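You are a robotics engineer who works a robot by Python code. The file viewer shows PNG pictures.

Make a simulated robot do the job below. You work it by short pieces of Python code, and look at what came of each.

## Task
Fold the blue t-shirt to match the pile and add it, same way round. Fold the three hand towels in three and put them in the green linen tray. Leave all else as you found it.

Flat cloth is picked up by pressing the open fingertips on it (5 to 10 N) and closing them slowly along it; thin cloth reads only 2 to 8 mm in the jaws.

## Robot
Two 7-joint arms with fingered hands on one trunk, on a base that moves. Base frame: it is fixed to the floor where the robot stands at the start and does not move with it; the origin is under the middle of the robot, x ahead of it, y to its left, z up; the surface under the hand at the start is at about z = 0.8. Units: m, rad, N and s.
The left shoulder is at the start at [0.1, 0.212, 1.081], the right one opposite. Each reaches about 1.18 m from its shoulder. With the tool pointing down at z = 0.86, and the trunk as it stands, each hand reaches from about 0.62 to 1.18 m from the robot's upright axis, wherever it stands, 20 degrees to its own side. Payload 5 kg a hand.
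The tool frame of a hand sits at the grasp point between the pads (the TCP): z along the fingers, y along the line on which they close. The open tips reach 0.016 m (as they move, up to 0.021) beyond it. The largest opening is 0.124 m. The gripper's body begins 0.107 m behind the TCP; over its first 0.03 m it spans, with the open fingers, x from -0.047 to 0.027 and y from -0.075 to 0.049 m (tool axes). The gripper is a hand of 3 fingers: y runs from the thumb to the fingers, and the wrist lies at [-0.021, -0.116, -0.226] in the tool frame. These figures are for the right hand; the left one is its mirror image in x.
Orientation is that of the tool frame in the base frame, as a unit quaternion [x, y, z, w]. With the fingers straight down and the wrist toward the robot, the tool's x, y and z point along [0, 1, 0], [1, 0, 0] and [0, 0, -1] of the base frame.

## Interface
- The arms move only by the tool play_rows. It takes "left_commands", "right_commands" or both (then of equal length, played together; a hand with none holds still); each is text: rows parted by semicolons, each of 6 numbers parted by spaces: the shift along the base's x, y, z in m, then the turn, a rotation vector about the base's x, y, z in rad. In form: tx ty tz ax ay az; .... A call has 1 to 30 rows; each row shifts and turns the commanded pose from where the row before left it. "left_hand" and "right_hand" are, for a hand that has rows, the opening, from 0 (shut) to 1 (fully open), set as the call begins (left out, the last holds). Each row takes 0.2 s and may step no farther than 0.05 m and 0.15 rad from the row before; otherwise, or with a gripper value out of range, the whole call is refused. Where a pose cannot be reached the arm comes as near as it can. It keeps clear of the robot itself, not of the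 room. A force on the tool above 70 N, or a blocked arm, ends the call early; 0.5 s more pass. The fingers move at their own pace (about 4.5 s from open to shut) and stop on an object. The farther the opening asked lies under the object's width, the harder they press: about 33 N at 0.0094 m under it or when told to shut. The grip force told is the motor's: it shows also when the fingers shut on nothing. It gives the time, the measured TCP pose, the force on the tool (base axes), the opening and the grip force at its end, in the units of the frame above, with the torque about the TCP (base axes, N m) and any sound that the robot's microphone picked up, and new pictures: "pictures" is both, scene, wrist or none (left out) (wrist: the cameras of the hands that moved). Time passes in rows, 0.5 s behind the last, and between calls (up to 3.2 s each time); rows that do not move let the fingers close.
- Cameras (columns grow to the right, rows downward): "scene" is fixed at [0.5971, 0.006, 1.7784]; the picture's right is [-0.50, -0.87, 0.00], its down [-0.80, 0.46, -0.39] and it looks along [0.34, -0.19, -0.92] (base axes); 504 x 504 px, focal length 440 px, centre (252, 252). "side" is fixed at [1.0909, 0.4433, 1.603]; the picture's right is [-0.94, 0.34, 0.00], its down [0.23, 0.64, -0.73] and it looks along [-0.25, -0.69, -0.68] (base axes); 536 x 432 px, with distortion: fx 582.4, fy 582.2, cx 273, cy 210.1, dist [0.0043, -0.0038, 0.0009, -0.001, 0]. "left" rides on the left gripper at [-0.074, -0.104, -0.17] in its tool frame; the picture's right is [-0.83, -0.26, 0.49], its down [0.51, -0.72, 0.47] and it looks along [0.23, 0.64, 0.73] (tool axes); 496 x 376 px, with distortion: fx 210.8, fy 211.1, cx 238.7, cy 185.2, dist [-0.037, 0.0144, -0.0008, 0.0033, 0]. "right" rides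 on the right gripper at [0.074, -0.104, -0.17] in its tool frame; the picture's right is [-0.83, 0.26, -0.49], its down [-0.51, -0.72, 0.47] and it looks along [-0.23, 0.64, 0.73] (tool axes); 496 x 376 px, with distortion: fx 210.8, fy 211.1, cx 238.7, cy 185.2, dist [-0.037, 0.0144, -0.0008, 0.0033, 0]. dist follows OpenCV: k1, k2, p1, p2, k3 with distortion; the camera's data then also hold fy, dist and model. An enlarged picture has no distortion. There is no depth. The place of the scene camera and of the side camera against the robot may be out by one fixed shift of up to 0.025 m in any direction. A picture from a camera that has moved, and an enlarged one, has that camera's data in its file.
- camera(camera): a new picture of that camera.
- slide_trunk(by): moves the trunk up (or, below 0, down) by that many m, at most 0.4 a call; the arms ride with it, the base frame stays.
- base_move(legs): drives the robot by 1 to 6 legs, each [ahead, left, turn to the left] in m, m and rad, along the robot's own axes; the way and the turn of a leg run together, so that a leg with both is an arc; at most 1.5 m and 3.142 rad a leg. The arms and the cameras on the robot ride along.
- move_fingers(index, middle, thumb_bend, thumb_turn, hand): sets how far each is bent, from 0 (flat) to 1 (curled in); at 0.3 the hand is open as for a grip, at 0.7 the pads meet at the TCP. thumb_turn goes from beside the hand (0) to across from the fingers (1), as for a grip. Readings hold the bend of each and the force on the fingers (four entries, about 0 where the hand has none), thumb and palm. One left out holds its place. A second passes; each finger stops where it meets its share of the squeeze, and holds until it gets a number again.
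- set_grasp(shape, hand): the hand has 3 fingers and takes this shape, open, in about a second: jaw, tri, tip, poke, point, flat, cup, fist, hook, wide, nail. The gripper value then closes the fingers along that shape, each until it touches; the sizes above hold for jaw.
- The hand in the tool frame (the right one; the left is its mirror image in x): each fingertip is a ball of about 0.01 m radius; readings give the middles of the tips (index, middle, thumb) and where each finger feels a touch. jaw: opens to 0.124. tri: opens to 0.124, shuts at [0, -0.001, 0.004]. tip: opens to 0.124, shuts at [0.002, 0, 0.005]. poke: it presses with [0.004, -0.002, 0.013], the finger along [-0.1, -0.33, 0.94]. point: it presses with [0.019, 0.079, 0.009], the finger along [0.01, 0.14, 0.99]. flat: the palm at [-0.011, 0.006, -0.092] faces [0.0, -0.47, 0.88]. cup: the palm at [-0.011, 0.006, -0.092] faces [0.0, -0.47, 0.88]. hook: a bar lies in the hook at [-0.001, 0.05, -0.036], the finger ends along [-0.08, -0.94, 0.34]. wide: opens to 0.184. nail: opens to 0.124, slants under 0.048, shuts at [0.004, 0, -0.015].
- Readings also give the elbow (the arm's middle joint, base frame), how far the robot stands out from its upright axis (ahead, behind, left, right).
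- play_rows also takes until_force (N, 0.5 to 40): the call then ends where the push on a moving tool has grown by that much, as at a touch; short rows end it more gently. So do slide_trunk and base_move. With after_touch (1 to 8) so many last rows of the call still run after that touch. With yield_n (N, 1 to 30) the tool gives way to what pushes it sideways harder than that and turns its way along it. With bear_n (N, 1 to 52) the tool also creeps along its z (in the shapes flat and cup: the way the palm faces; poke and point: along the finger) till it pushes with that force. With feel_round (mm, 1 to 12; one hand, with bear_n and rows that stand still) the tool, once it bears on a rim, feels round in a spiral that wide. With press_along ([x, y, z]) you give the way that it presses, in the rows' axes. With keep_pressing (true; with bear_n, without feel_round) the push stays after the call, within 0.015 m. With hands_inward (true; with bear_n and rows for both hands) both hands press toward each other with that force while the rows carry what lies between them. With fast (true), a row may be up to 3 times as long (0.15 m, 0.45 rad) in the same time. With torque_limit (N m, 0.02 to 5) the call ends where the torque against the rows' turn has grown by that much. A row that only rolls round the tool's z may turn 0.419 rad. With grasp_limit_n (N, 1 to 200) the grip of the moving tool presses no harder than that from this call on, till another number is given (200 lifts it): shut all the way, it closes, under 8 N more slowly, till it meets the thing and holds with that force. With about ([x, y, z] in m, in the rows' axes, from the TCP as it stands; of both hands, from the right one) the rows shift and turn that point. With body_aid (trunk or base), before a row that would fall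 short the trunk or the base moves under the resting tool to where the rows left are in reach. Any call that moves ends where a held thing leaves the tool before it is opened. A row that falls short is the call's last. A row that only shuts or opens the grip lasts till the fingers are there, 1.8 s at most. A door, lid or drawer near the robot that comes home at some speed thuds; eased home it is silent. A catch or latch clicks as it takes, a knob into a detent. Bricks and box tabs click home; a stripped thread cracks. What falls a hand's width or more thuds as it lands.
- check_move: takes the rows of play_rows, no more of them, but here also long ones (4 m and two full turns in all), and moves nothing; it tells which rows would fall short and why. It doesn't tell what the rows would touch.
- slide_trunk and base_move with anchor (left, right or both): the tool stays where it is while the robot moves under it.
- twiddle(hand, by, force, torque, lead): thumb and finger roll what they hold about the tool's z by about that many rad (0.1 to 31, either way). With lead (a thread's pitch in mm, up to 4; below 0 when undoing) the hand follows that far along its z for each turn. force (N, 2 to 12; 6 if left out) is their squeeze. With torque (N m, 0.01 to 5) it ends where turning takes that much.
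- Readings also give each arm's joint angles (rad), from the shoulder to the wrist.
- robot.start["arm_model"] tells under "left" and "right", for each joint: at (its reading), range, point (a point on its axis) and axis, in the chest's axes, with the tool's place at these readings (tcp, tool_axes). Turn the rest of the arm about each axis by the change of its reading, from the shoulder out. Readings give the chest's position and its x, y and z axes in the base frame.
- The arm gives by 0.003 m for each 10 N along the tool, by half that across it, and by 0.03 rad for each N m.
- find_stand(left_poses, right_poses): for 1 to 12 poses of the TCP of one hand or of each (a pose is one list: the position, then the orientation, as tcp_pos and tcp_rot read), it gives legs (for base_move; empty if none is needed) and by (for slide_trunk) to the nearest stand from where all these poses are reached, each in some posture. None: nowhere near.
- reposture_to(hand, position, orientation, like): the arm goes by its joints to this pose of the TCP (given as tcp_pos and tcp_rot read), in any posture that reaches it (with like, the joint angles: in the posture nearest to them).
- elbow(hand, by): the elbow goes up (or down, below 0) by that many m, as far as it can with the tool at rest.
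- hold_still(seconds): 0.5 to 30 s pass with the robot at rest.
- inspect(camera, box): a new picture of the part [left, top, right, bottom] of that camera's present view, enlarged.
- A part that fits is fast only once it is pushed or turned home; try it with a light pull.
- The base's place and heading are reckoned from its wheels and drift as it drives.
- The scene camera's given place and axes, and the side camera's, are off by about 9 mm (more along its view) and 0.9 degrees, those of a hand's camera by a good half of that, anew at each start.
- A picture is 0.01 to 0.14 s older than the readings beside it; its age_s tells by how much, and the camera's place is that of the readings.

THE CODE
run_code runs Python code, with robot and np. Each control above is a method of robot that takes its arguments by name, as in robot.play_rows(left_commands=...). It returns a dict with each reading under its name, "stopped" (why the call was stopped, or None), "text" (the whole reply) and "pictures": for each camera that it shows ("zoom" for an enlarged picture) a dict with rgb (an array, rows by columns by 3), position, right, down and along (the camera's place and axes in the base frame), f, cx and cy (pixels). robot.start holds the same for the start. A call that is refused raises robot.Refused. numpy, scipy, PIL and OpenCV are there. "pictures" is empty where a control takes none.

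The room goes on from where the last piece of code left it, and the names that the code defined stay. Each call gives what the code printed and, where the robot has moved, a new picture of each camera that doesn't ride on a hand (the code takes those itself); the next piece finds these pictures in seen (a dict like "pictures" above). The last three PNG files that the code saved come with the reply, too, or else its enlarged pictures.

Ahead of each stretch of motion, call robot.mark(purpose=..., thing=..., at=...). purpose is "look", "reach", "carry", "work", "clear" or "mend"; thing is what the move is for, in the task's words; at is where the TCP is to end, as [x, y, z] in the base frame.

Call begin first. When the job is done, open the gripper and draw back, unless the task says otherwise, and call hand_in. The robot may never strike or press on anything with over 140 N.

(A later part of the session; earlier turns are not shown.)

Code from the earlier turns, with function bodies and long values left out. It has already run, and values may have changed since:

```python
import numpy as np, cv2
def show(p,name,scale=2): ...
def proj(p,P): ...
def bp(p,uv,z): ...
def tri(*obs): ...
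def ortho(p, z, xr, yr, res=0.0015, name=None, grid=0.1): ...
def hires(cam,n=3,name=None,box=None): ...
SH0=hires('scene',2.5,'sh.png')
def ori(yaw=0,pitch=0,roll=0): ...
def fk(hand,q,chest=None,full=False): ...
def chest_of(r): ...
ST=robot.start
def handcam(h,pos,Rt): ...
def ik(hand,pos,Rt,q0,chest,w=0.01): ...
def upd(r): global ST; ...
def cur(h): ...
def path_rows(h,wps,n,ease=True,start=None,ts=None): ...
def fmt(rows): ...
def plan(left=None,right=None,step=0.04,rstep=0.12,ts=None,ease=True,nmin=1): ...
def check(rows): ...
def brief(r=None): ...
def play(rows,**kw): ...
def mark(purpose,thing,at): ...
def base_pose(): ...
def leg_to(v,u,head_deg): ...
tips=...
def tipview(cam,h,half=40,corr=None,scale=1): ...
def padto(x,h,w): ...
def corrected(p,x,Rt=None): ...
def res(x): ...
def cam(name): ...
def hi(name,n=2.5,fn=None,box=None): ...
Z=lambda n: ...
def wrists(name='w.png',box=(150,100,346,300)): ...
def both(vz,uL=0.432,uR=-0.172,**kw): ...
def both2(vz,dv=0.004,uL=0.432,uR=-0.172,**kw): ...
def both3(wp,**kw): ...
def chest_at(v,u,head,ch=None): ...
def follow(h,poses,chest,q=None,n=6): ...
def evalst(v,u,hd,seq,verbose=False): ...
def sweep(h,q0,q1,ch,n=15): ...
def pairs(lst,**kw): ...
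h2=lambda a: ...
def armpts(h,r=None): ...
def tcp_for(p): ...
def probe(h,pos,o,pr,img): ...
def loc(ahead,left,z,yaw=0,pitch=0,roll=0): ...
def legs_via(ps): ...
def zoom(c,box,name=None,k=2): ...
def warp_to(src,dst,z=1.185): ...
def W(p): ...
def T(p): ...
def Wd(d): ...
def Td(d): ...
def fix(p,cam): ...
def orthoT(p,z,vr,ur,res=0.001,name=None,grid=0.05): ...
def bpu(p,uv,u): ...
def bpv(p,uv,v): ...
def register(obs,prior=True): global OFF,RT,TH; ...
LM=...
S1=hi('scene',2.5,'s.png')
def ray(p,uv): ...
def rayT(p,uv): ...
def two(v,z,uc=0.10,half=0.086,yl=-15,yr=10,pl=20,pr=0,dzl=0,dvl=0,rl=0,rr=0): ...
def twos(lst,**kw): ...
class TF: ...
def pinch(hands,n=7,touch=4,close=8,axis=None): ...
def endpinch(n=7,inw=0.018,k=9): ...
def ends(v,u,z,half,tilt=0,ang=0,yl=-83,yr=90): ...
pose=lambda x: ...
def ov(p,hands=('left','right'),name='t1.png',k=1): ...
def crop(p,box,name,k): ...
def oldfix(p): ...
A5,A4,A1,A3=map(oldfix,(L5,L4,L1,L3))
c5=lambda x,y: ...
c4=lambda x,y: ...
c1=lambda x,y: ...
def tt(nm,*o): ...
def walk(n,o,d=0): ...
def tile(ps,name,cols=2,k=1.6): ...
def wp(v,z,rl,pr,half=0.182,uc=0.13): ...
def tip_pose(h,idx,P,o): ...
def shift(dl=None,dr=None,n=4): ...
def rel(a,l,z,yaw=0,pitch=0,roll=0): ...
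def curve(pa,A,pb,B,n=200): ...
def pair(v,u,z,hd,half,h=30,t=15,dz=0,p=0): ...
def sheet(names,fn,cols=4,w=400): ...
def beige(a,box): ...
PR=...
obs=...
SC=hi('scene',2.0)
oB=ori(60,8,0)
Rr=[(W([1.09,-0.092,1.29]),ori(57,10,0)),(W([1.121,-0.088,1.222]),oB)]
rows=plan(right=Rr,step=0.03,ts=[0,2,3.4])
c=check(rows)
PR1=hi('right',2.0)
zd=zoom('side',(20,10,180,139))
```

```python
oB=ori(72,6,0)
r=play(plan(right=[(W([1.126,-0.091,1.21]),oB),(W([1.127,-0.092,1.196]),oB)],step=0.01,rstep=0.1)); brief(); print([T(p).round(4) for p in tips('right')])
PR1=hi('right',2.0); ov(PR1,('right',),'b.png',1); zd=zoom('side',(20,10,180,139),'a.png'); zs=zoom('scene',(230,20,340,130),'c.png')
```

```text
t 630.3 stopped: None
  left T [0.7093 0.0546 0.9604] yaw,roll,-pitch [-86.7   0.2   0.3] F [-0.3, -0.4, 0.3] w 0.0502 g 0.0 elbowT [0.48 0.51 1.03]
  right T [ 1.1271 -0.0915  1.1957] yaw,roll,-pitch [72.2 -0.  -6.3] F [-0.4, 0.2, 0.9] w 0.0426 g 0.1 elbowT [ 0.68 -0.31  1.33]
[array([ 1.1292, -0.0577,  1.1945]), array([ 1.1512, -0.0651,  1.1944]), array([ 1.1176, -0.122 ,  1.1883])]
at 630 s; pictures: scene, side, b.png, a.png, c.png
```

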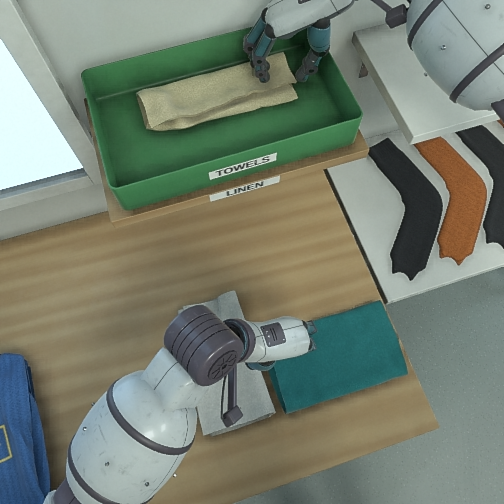

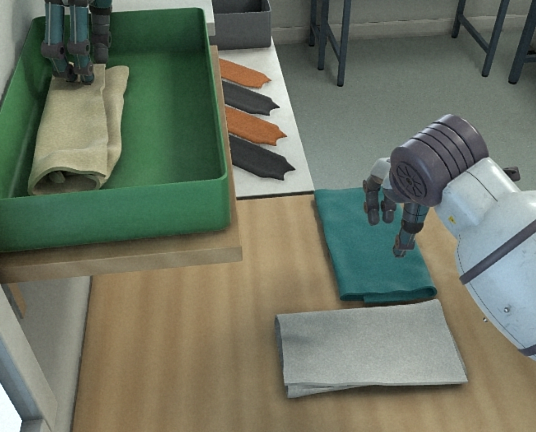

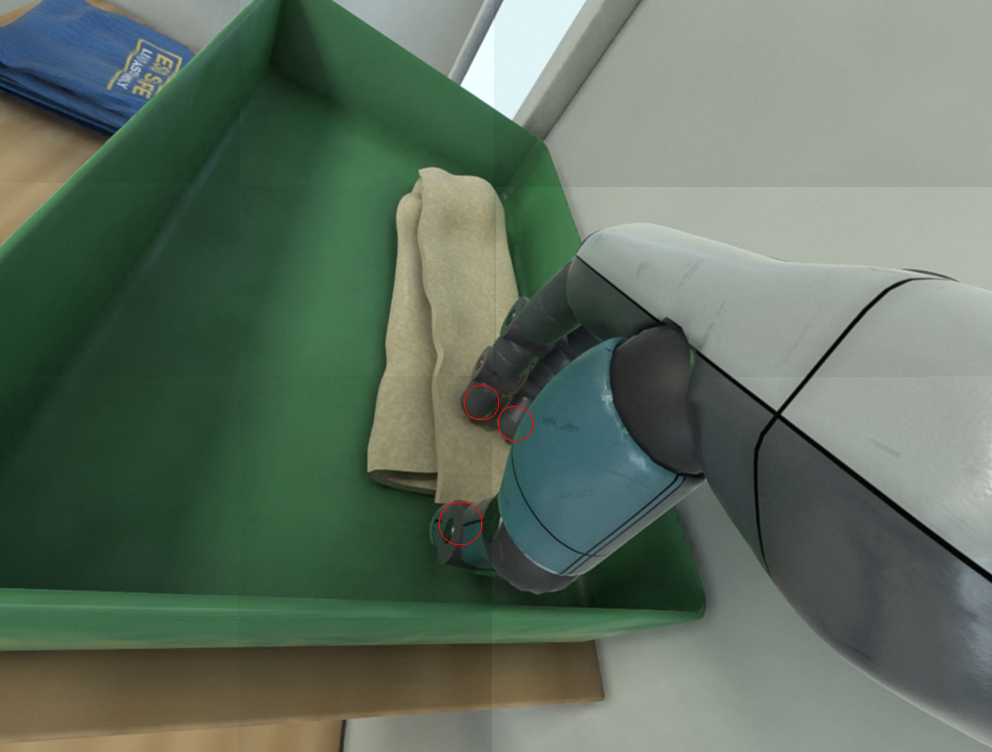

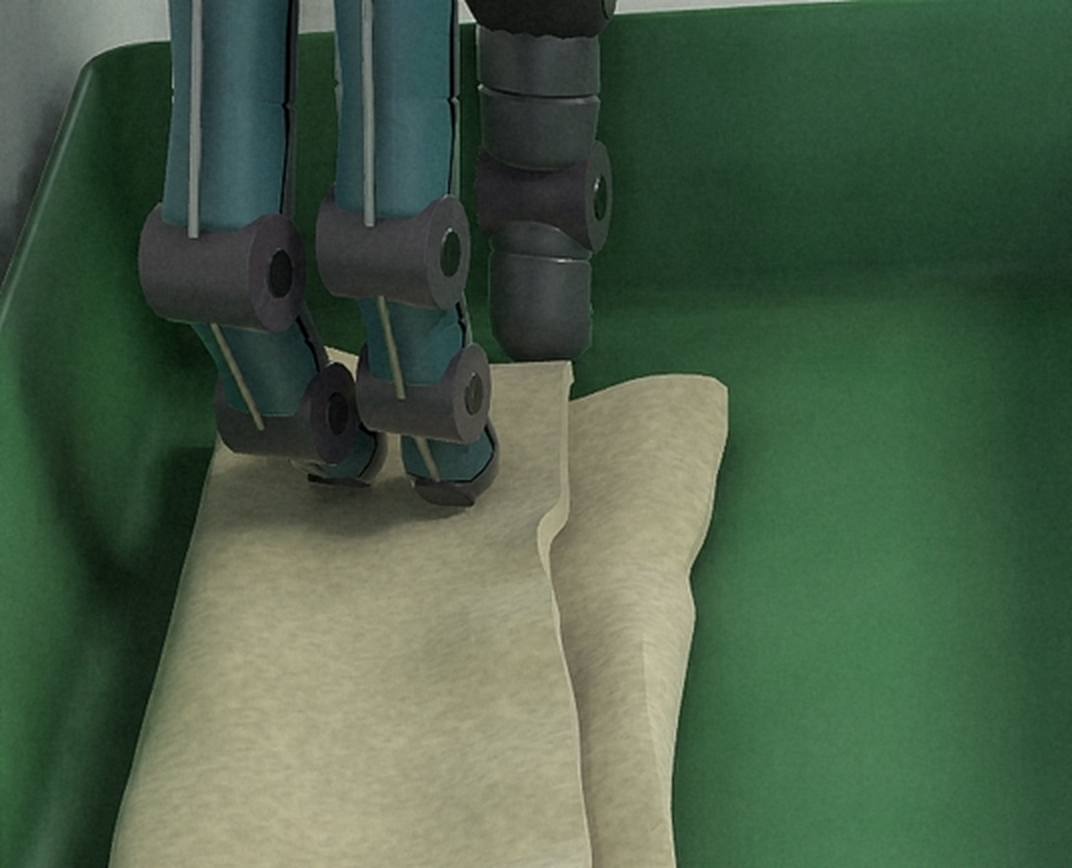

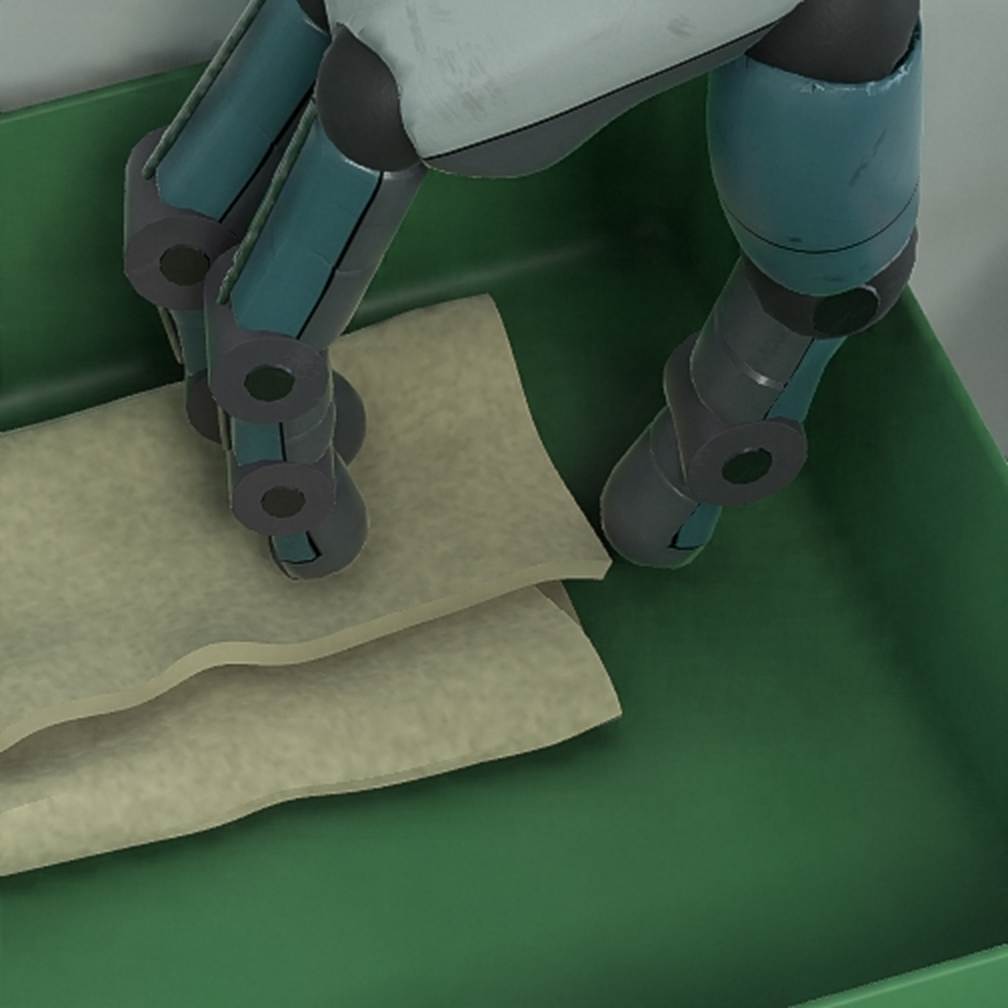

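```python
rows={'right':Z(8).copy()}; rows['right'][0,2]=-0.003
r=play(rows,right_hand=0); brief(); print(r['right_bend'])
zs=zoom('scene',(230,20,340,130),'c.png'); PR1=hi('right',2.0); ov(PR1,('right',),'b.png',1)
```

```text
t 632.5 stopped: None
  left T [0.7089 0.0548 0.9604] yaw,roll,-pitch [-86.7   0.2   0.3] F [-0.3, 0.0, 0.7] w 0.0502 g 0.0 elbowT [0.48 0.51 1.03]
  right T [ 1.1265 -0.0909  1.1946] yaw,roll,-pitch [72.2 -0.1 -6.5] F [-0.1, 1.2, 4.2] w 0.0 g 28.2 elbowT [ 0.67 -0.31  1.33]
[0.69, 0.7, 0.69, 1.0]
at 633 s; pictures: scene, side, c.png, b.png
```

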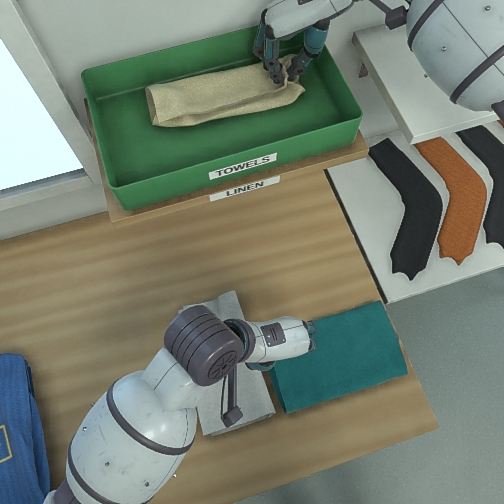

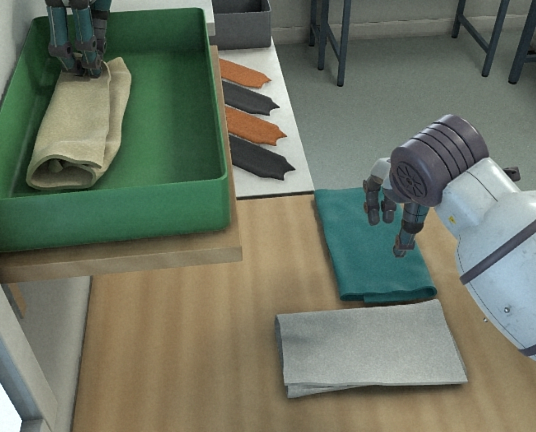

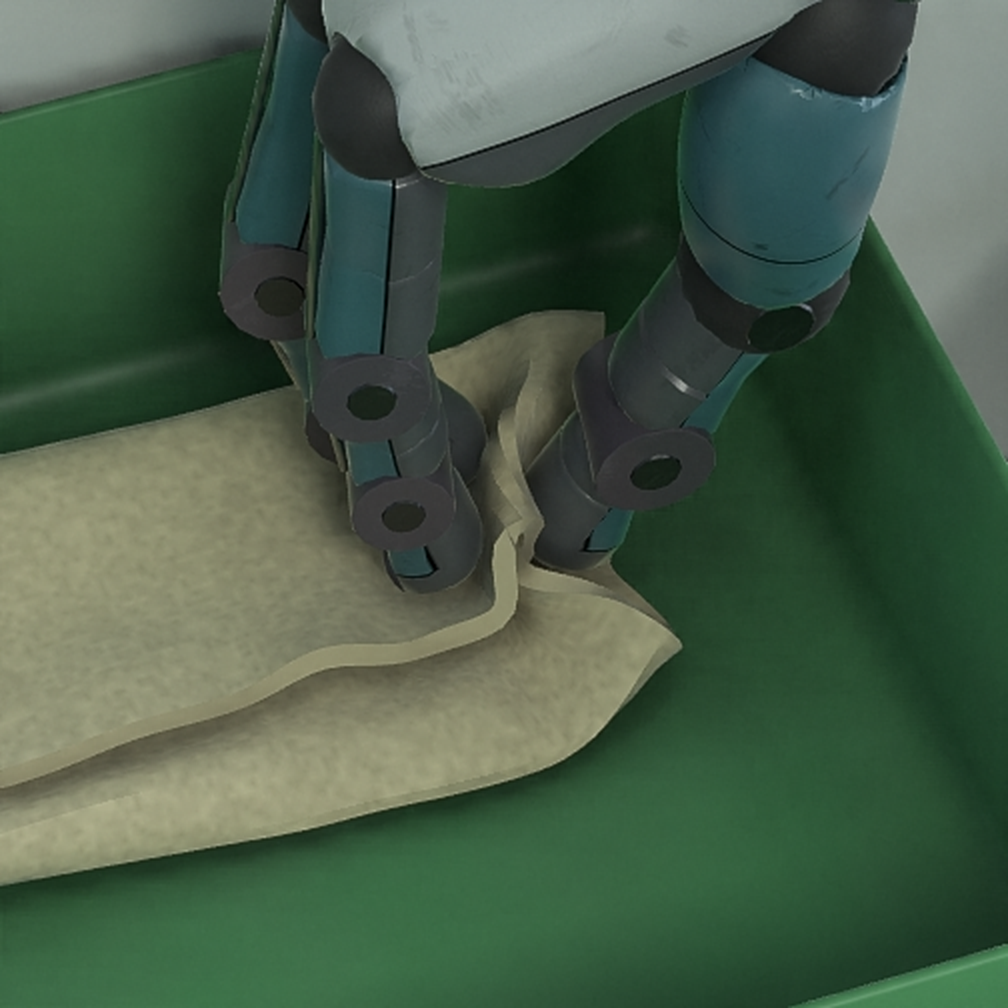

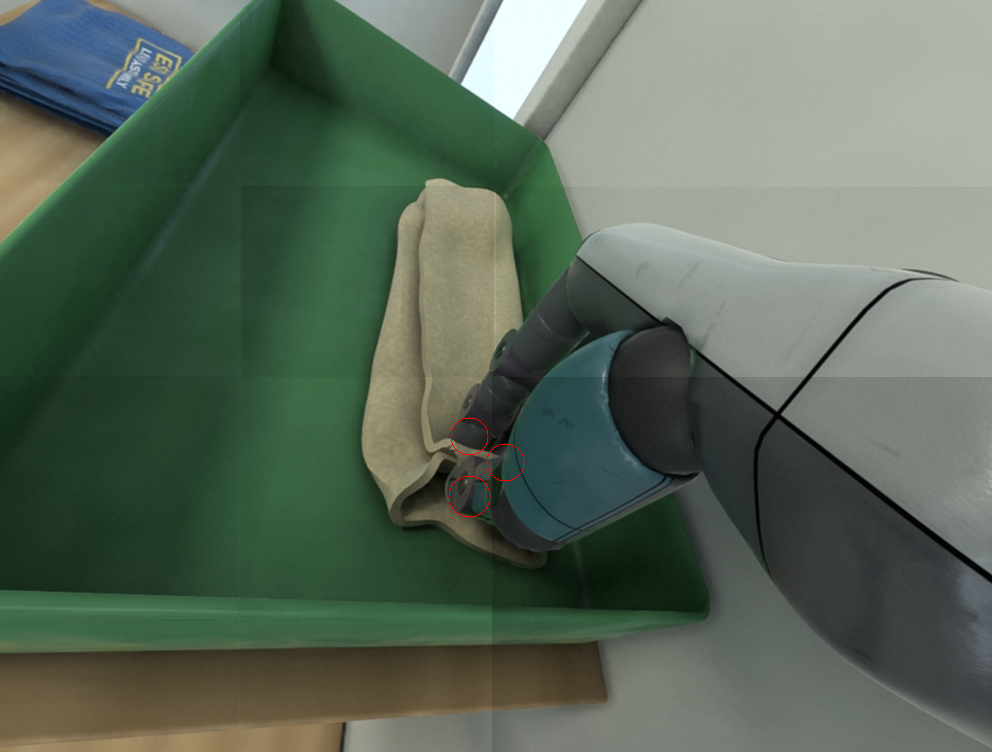

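```python
Rr=[(W([1.115,-0.06,1.29]),ori(72,6,-8)),(W([1.07,-0.02,1.45]),ori(70,8,-25)),(W([1.04,-0.06,1.55]),ori(68,10,-32))]
rows=plan(right=Rr,step=0.03); c=check(rows); print(len(rows['right']),c[:200])
if 'every row' in c:
    mark('mend','beige cloth',Rr[-1][0])
    r=play(rows); brief()
    PR=cam('right'); PL=cam('left'); tile([PL,PR],'c.png'); zd=zoom('side',(0,0,260,210),'a.png'); zs=zoom('scene',(150,0,400,250),'b.png')
```

```text
16 every row is in reach
right fingertips at the last pose, as now bent (base frame): [[1.051, -0.33, 1.54], [1.067, -0.341, 1.553], [1.045, -0.351, 1.542]]
t 636.5 stopped: None
  left T [0.7092 0.0548 0.9604] yaw,roll,-pitch [-86.7   0.2   0.3] F [-0.7, 0.2, 0.3] w 0.0502 g 0.1 elbowT [0.48 0.51 1.03]
  right T [ 1.0404 -0.0609  1.548 ] yaw,roll,-pitch [ 67.7 -31.9  -9.6] F [-0.4, 0.3, 0.5] w 0.0 g 33.2 elbowT [ 0.6  -0.39  1.5 ]
at 638 s; pictures: scene, side, c.png, a.png, b.png
```

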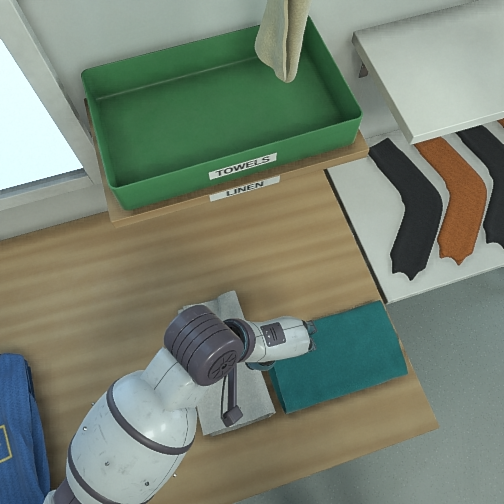

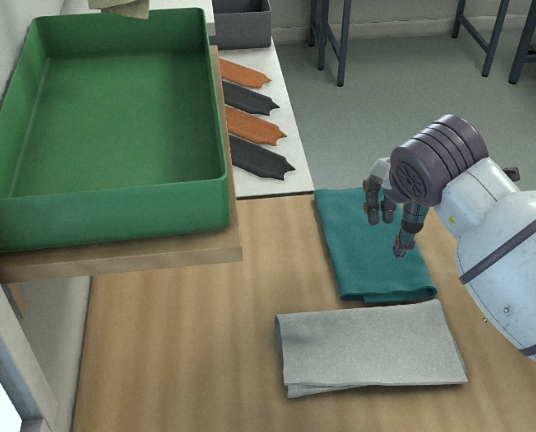

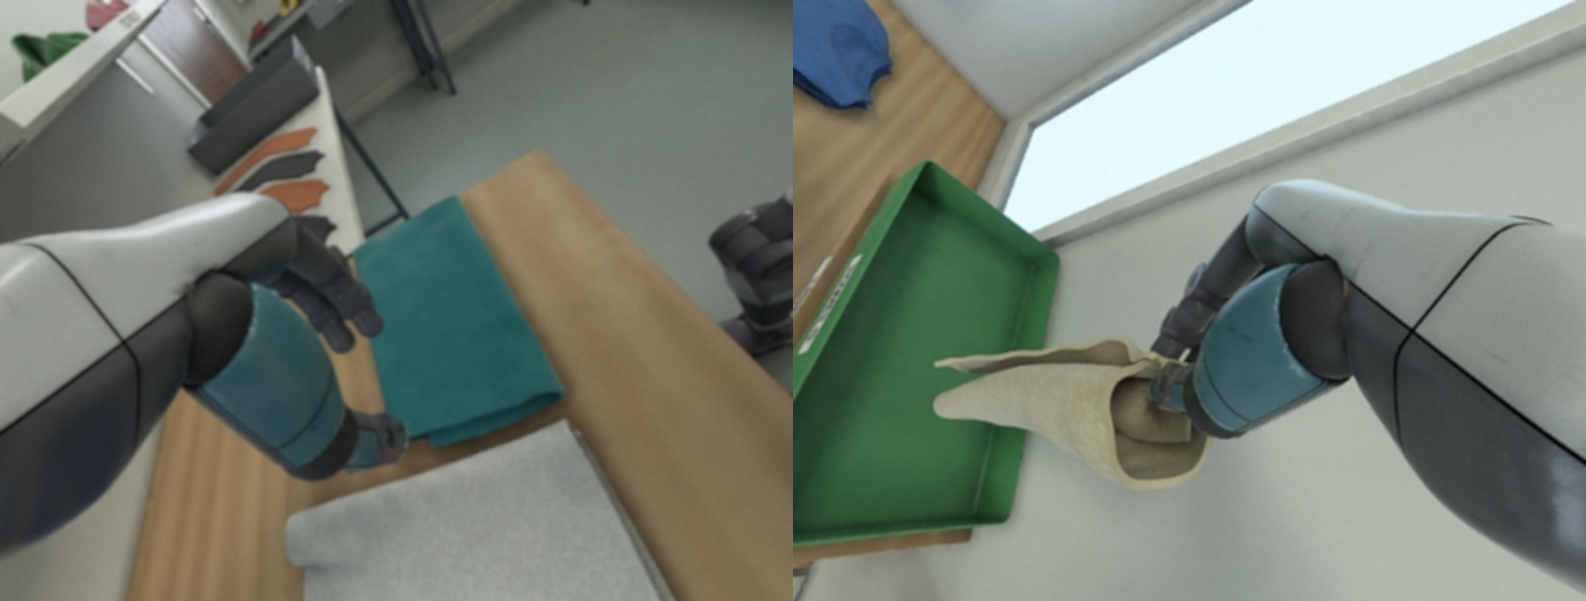

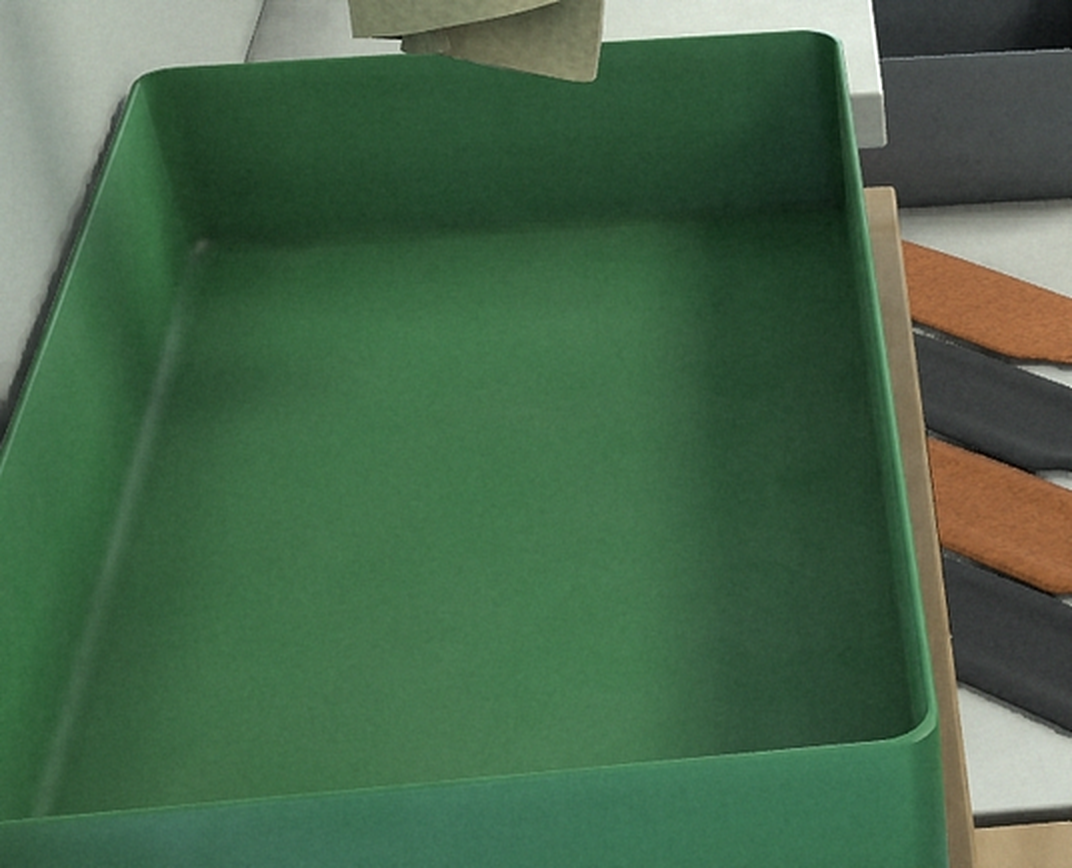

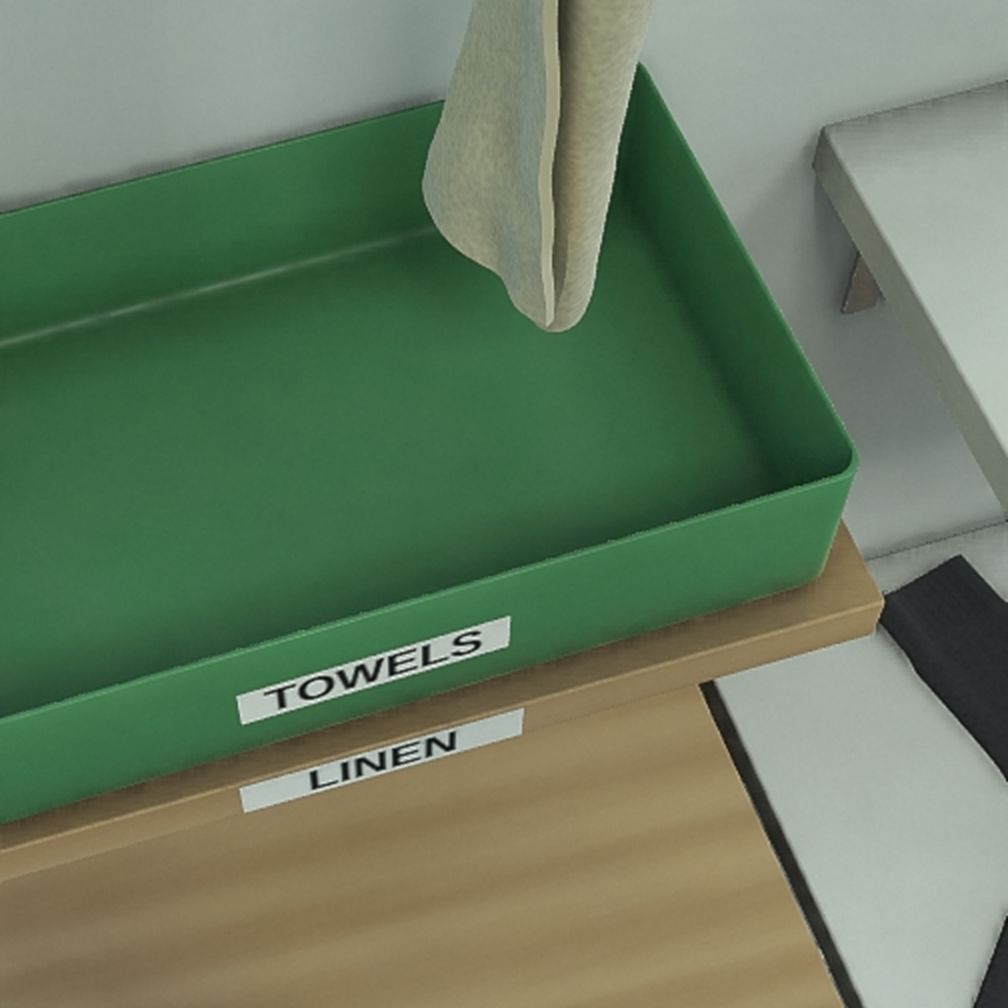

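```python
import inspect as _i
print(brief() if False else '')
```

```text
at 638 s; pictures: none, as the robot has not moved
```

```python
ps=hi('scene',2.5); pd=hi('side',2.5)
show(ps,'t1.png',1); show(pd,'t2.png',1)
print(type(SH0),type(S1),type(A3))
for nm,p in(('SH0',SH0),('S1',S1),('A3',A3)):
    print(nm,p['rgb'].shape,p['position'])
brief(); print(base_pose())
show(SH0,'t3.png',1)
```

```text
<class 'dict'> <class 'dict'> <class 'dict'>
SH0 (1260, 1260, 3) [0.5971 0.006  1.7784]
S1 (1260, 1260, 3) [ 0.6618 -0.0163  1.7735]
A3 (940, 1240, 3) [ 0.8129 -0.6362  1.3814]
t 636.5 stopped: None
  left T [0.7092 0.0548 0.9604] yaw,roll,-pitch [-86.7   0.2   0.3] F [-0.7, 0.2, 0.3] w 0.0502 g 0.1 elbowT [0.48 0.51 1.03]
  right T [ 1.0404 -0.0609  1.548 ] yaw,roll,-pitch [ 67.7 -31.9  -9.6] F [-0.4, 0.3, 0.5] w 0.0 g 33.2 elbowT [ 0.6  -0.39  1.5 ]
(array([ 0.1481, -0.0103]), np.float64(-0.8911337339007639))
at 643 s; pictures: t1.png, t2.png, t3.png
```

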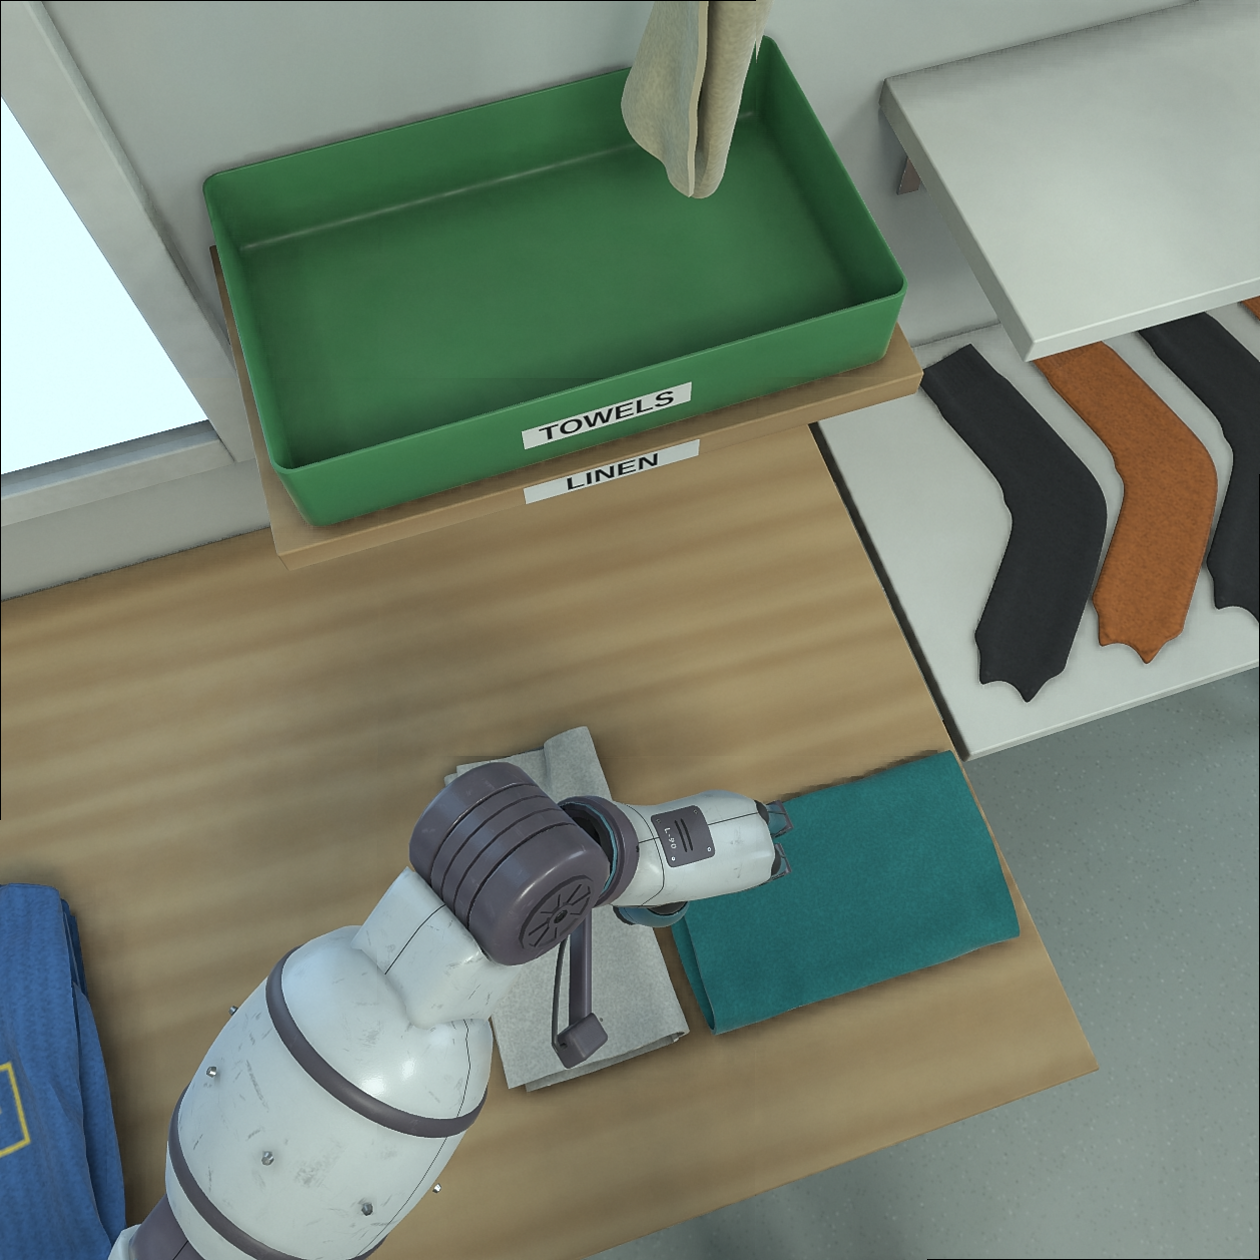

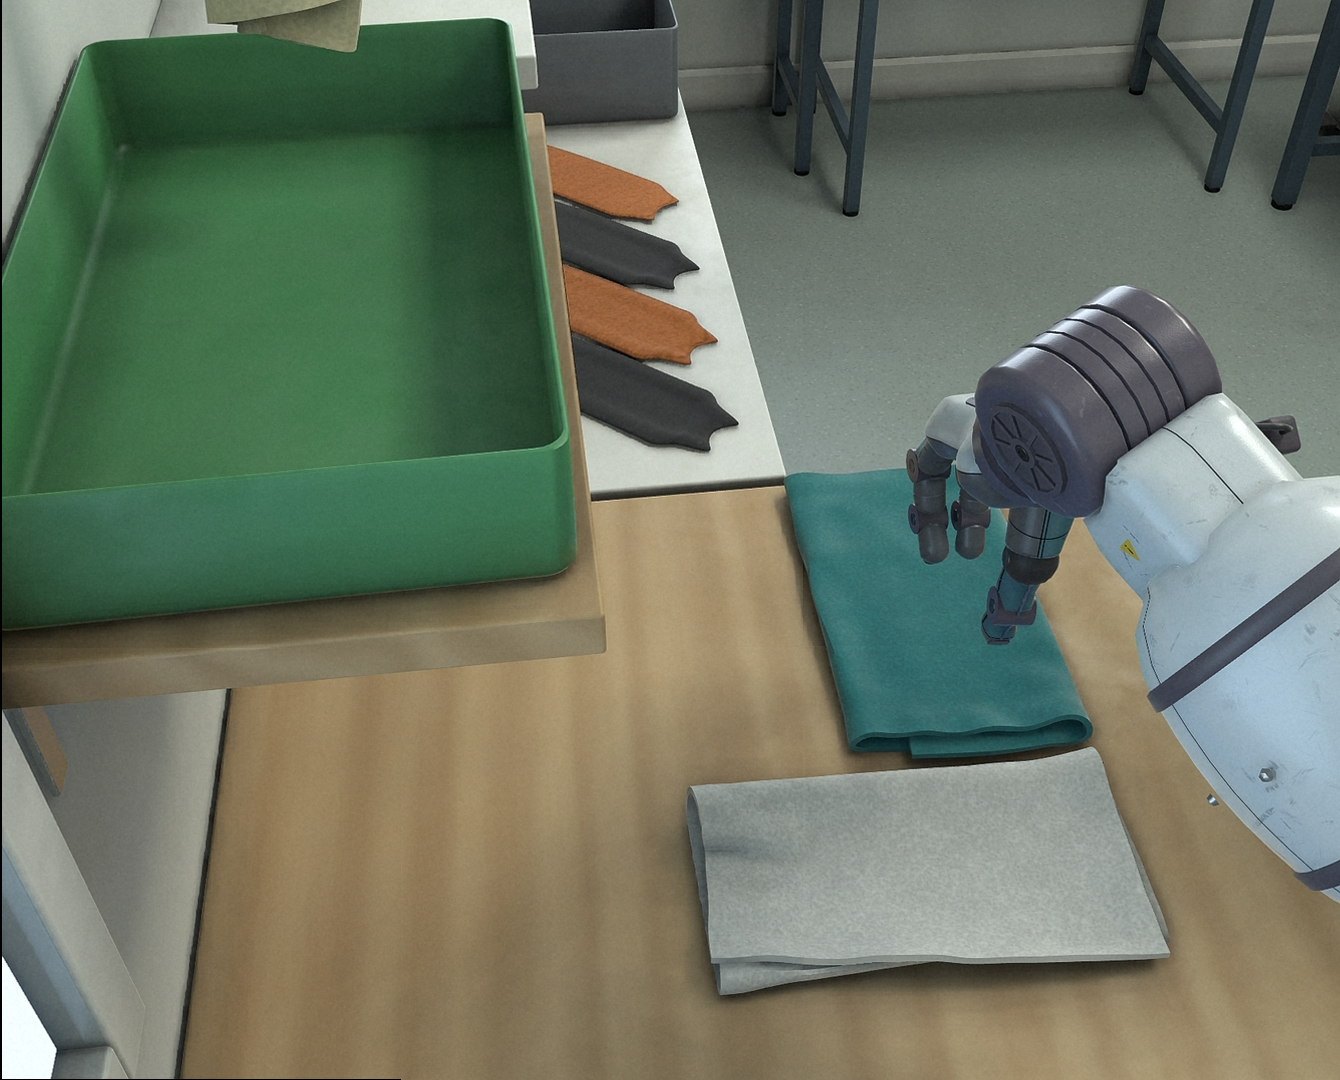

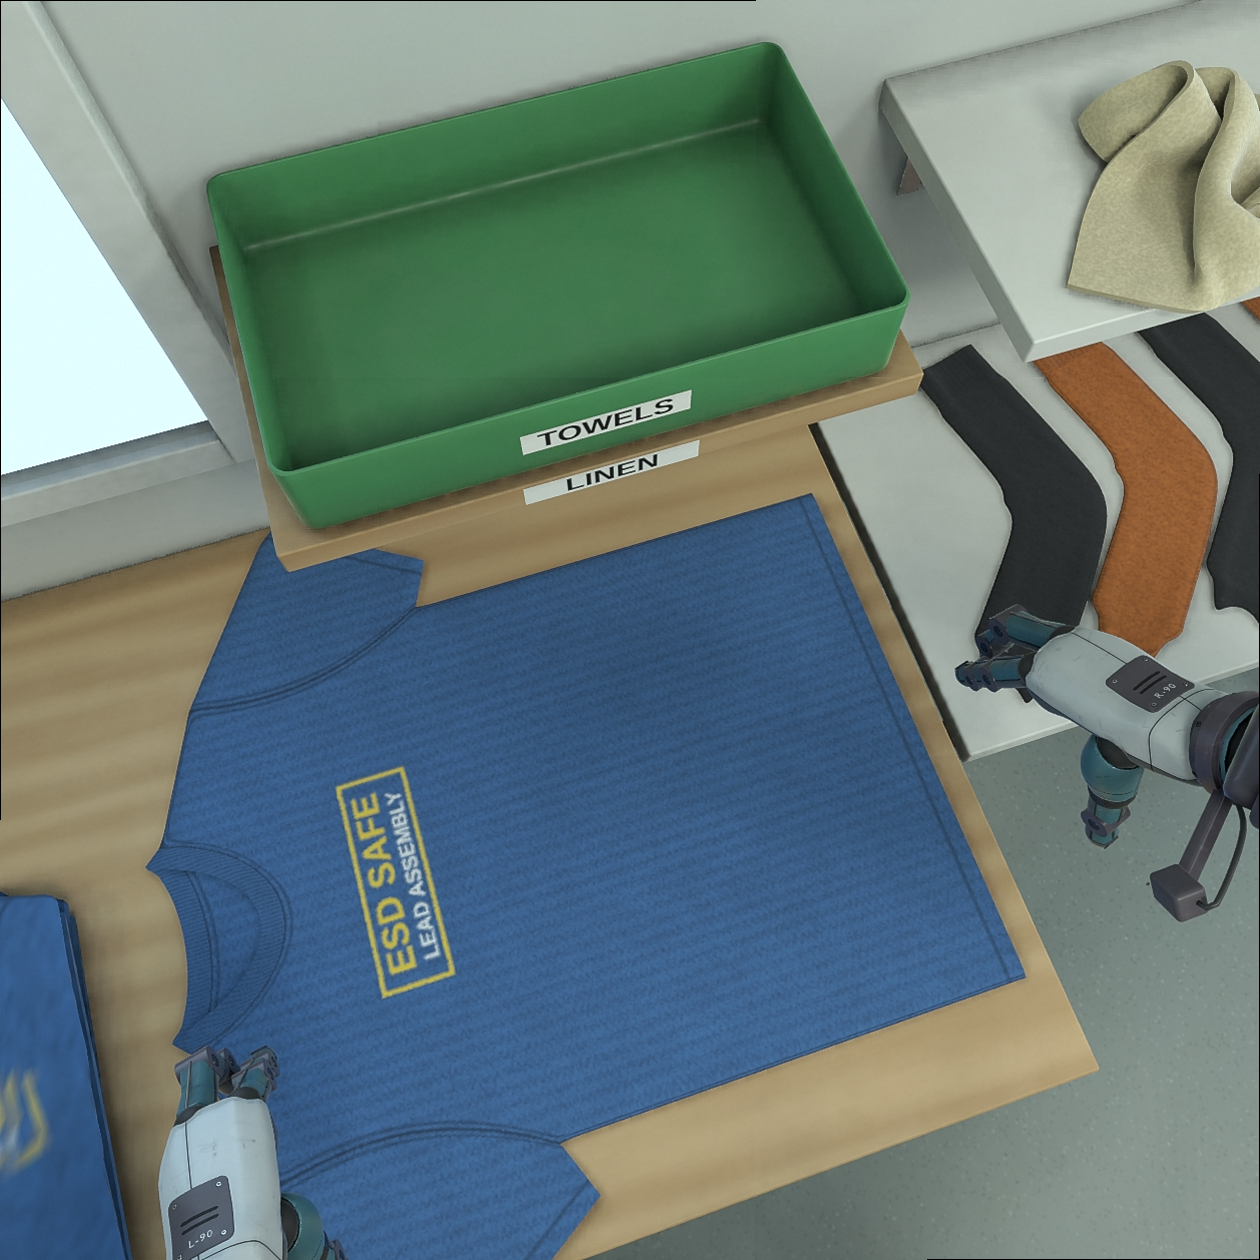

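```python
show(A3,'t1.png',1)
pr=hi('right',2.5); show(pr,'t2.png',1)
pl=hi('left',2.5); show(pl,'t3.png',1)
print(ST['right_joints'] if 'right_joints' in ST else [k for k in ST])
```

```text
['stopped', 'text', 'time_s', 'left_tcp_pos', 'left_tcp_rot', 'left_ft_force', 'left_torque', 'left_grip_width', 'left_grasp_force', 'left_shape', 'left_bend', 'left_finger forces', 'left_fingertips', 'left_joint angles', 'left_elbow', 'right_tcp_pos', 'right_tcp_rot', 'right_ft_force', 'right_torque', 'right_grip_width', 'right_grasp_force', 'right_shape', 'right_bend', 'right_finger forces', 'right_fingertips', 'right_joint angles', 'right_elbow', "right joints allow a turn about the tool's z of", 'trunk travel left (down, up)', 'robot x, y, heading', 'stands out', 'chest position', 'chest axes', 'pictures']
at 643 s; pictures: t1.png, t2.png, t3.png
```

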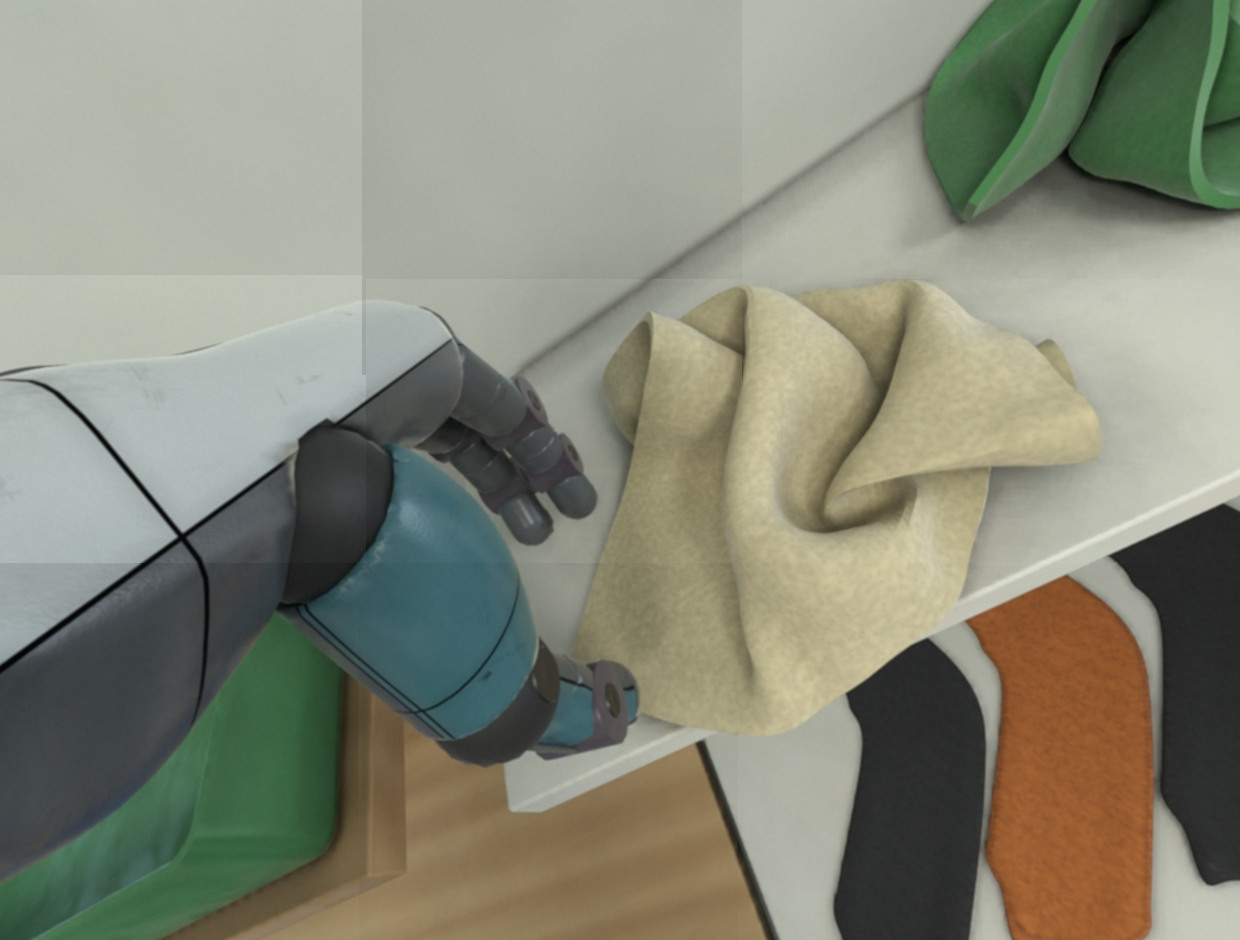

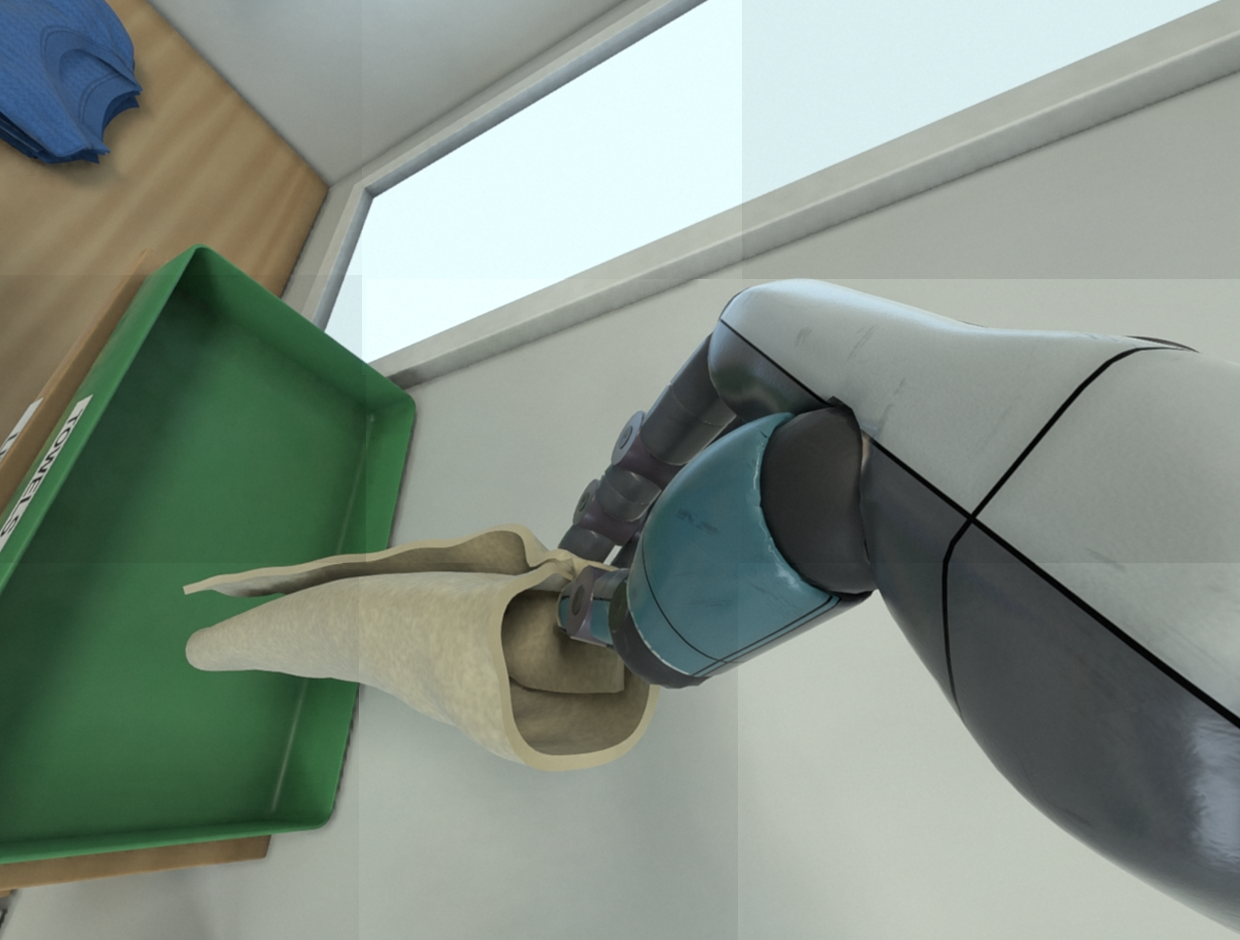

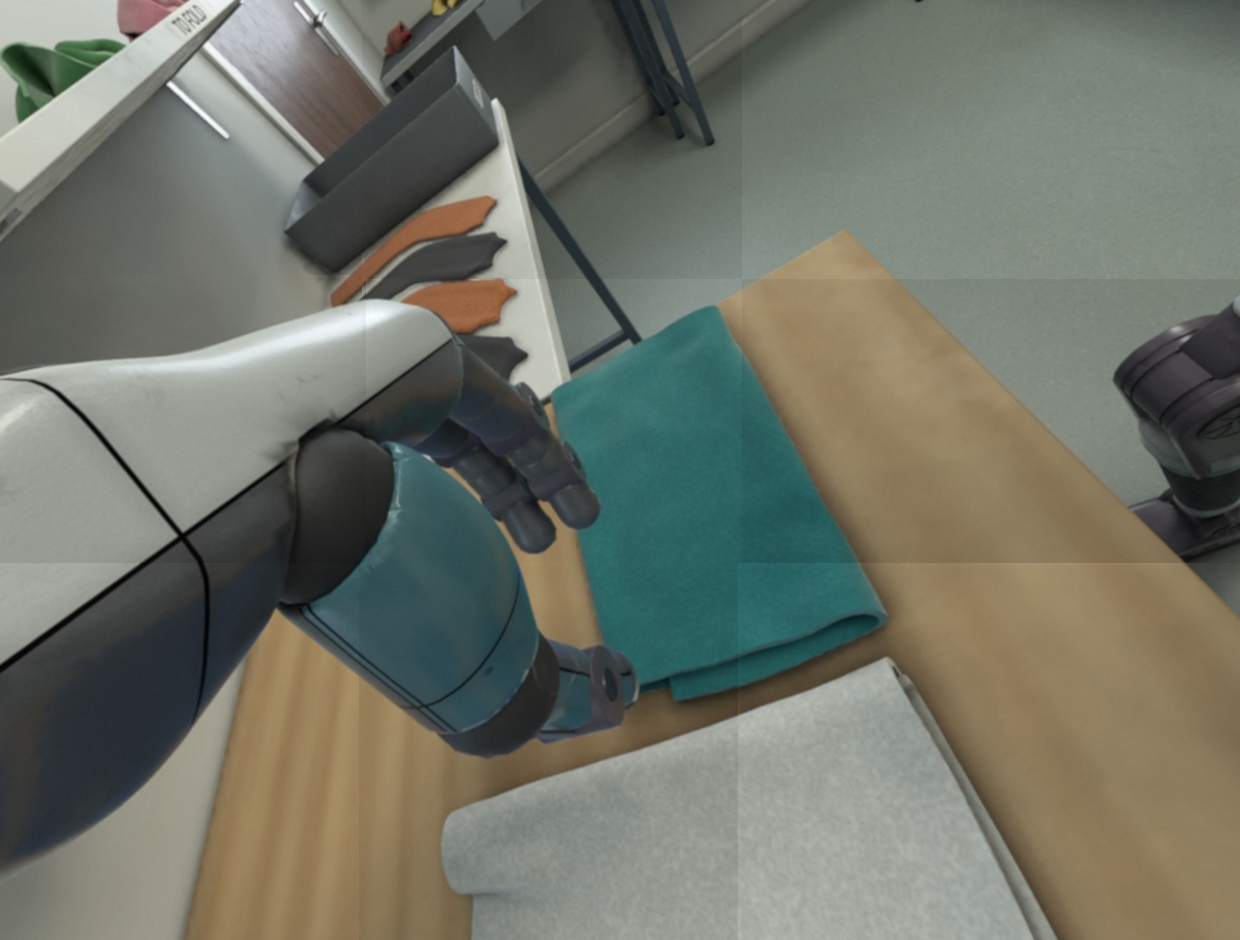

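```python
o=ori(68,10,-32)
wps=[(W([1.025,-0.2,1.54]),o),(W([1.012,-0.315,1.49]),o),(W([1.012,-0.335,1.44]),o),(W([1.012,-0.36,1.40]),o)]
rows=plan(right=wps,step=0.03)
rest=[(W([1.015,-0.40,1.33]),o),(W([1.02,-0.445,1.265]),o),(W([1.02,-0.475,1.215]),o)]
print(check(plan(right=wps+rest,step=0.04)))
print(len(rows['right']))
```

```text
every row is in reach
right fingertips at the last pose, as now bent (base frame): [[0.923, -0.725, 1.207], [0.939, -0.735, 1.22], [0.918, -0.745, 1.209]]
16
at 643 s; pictures: scene, side
```

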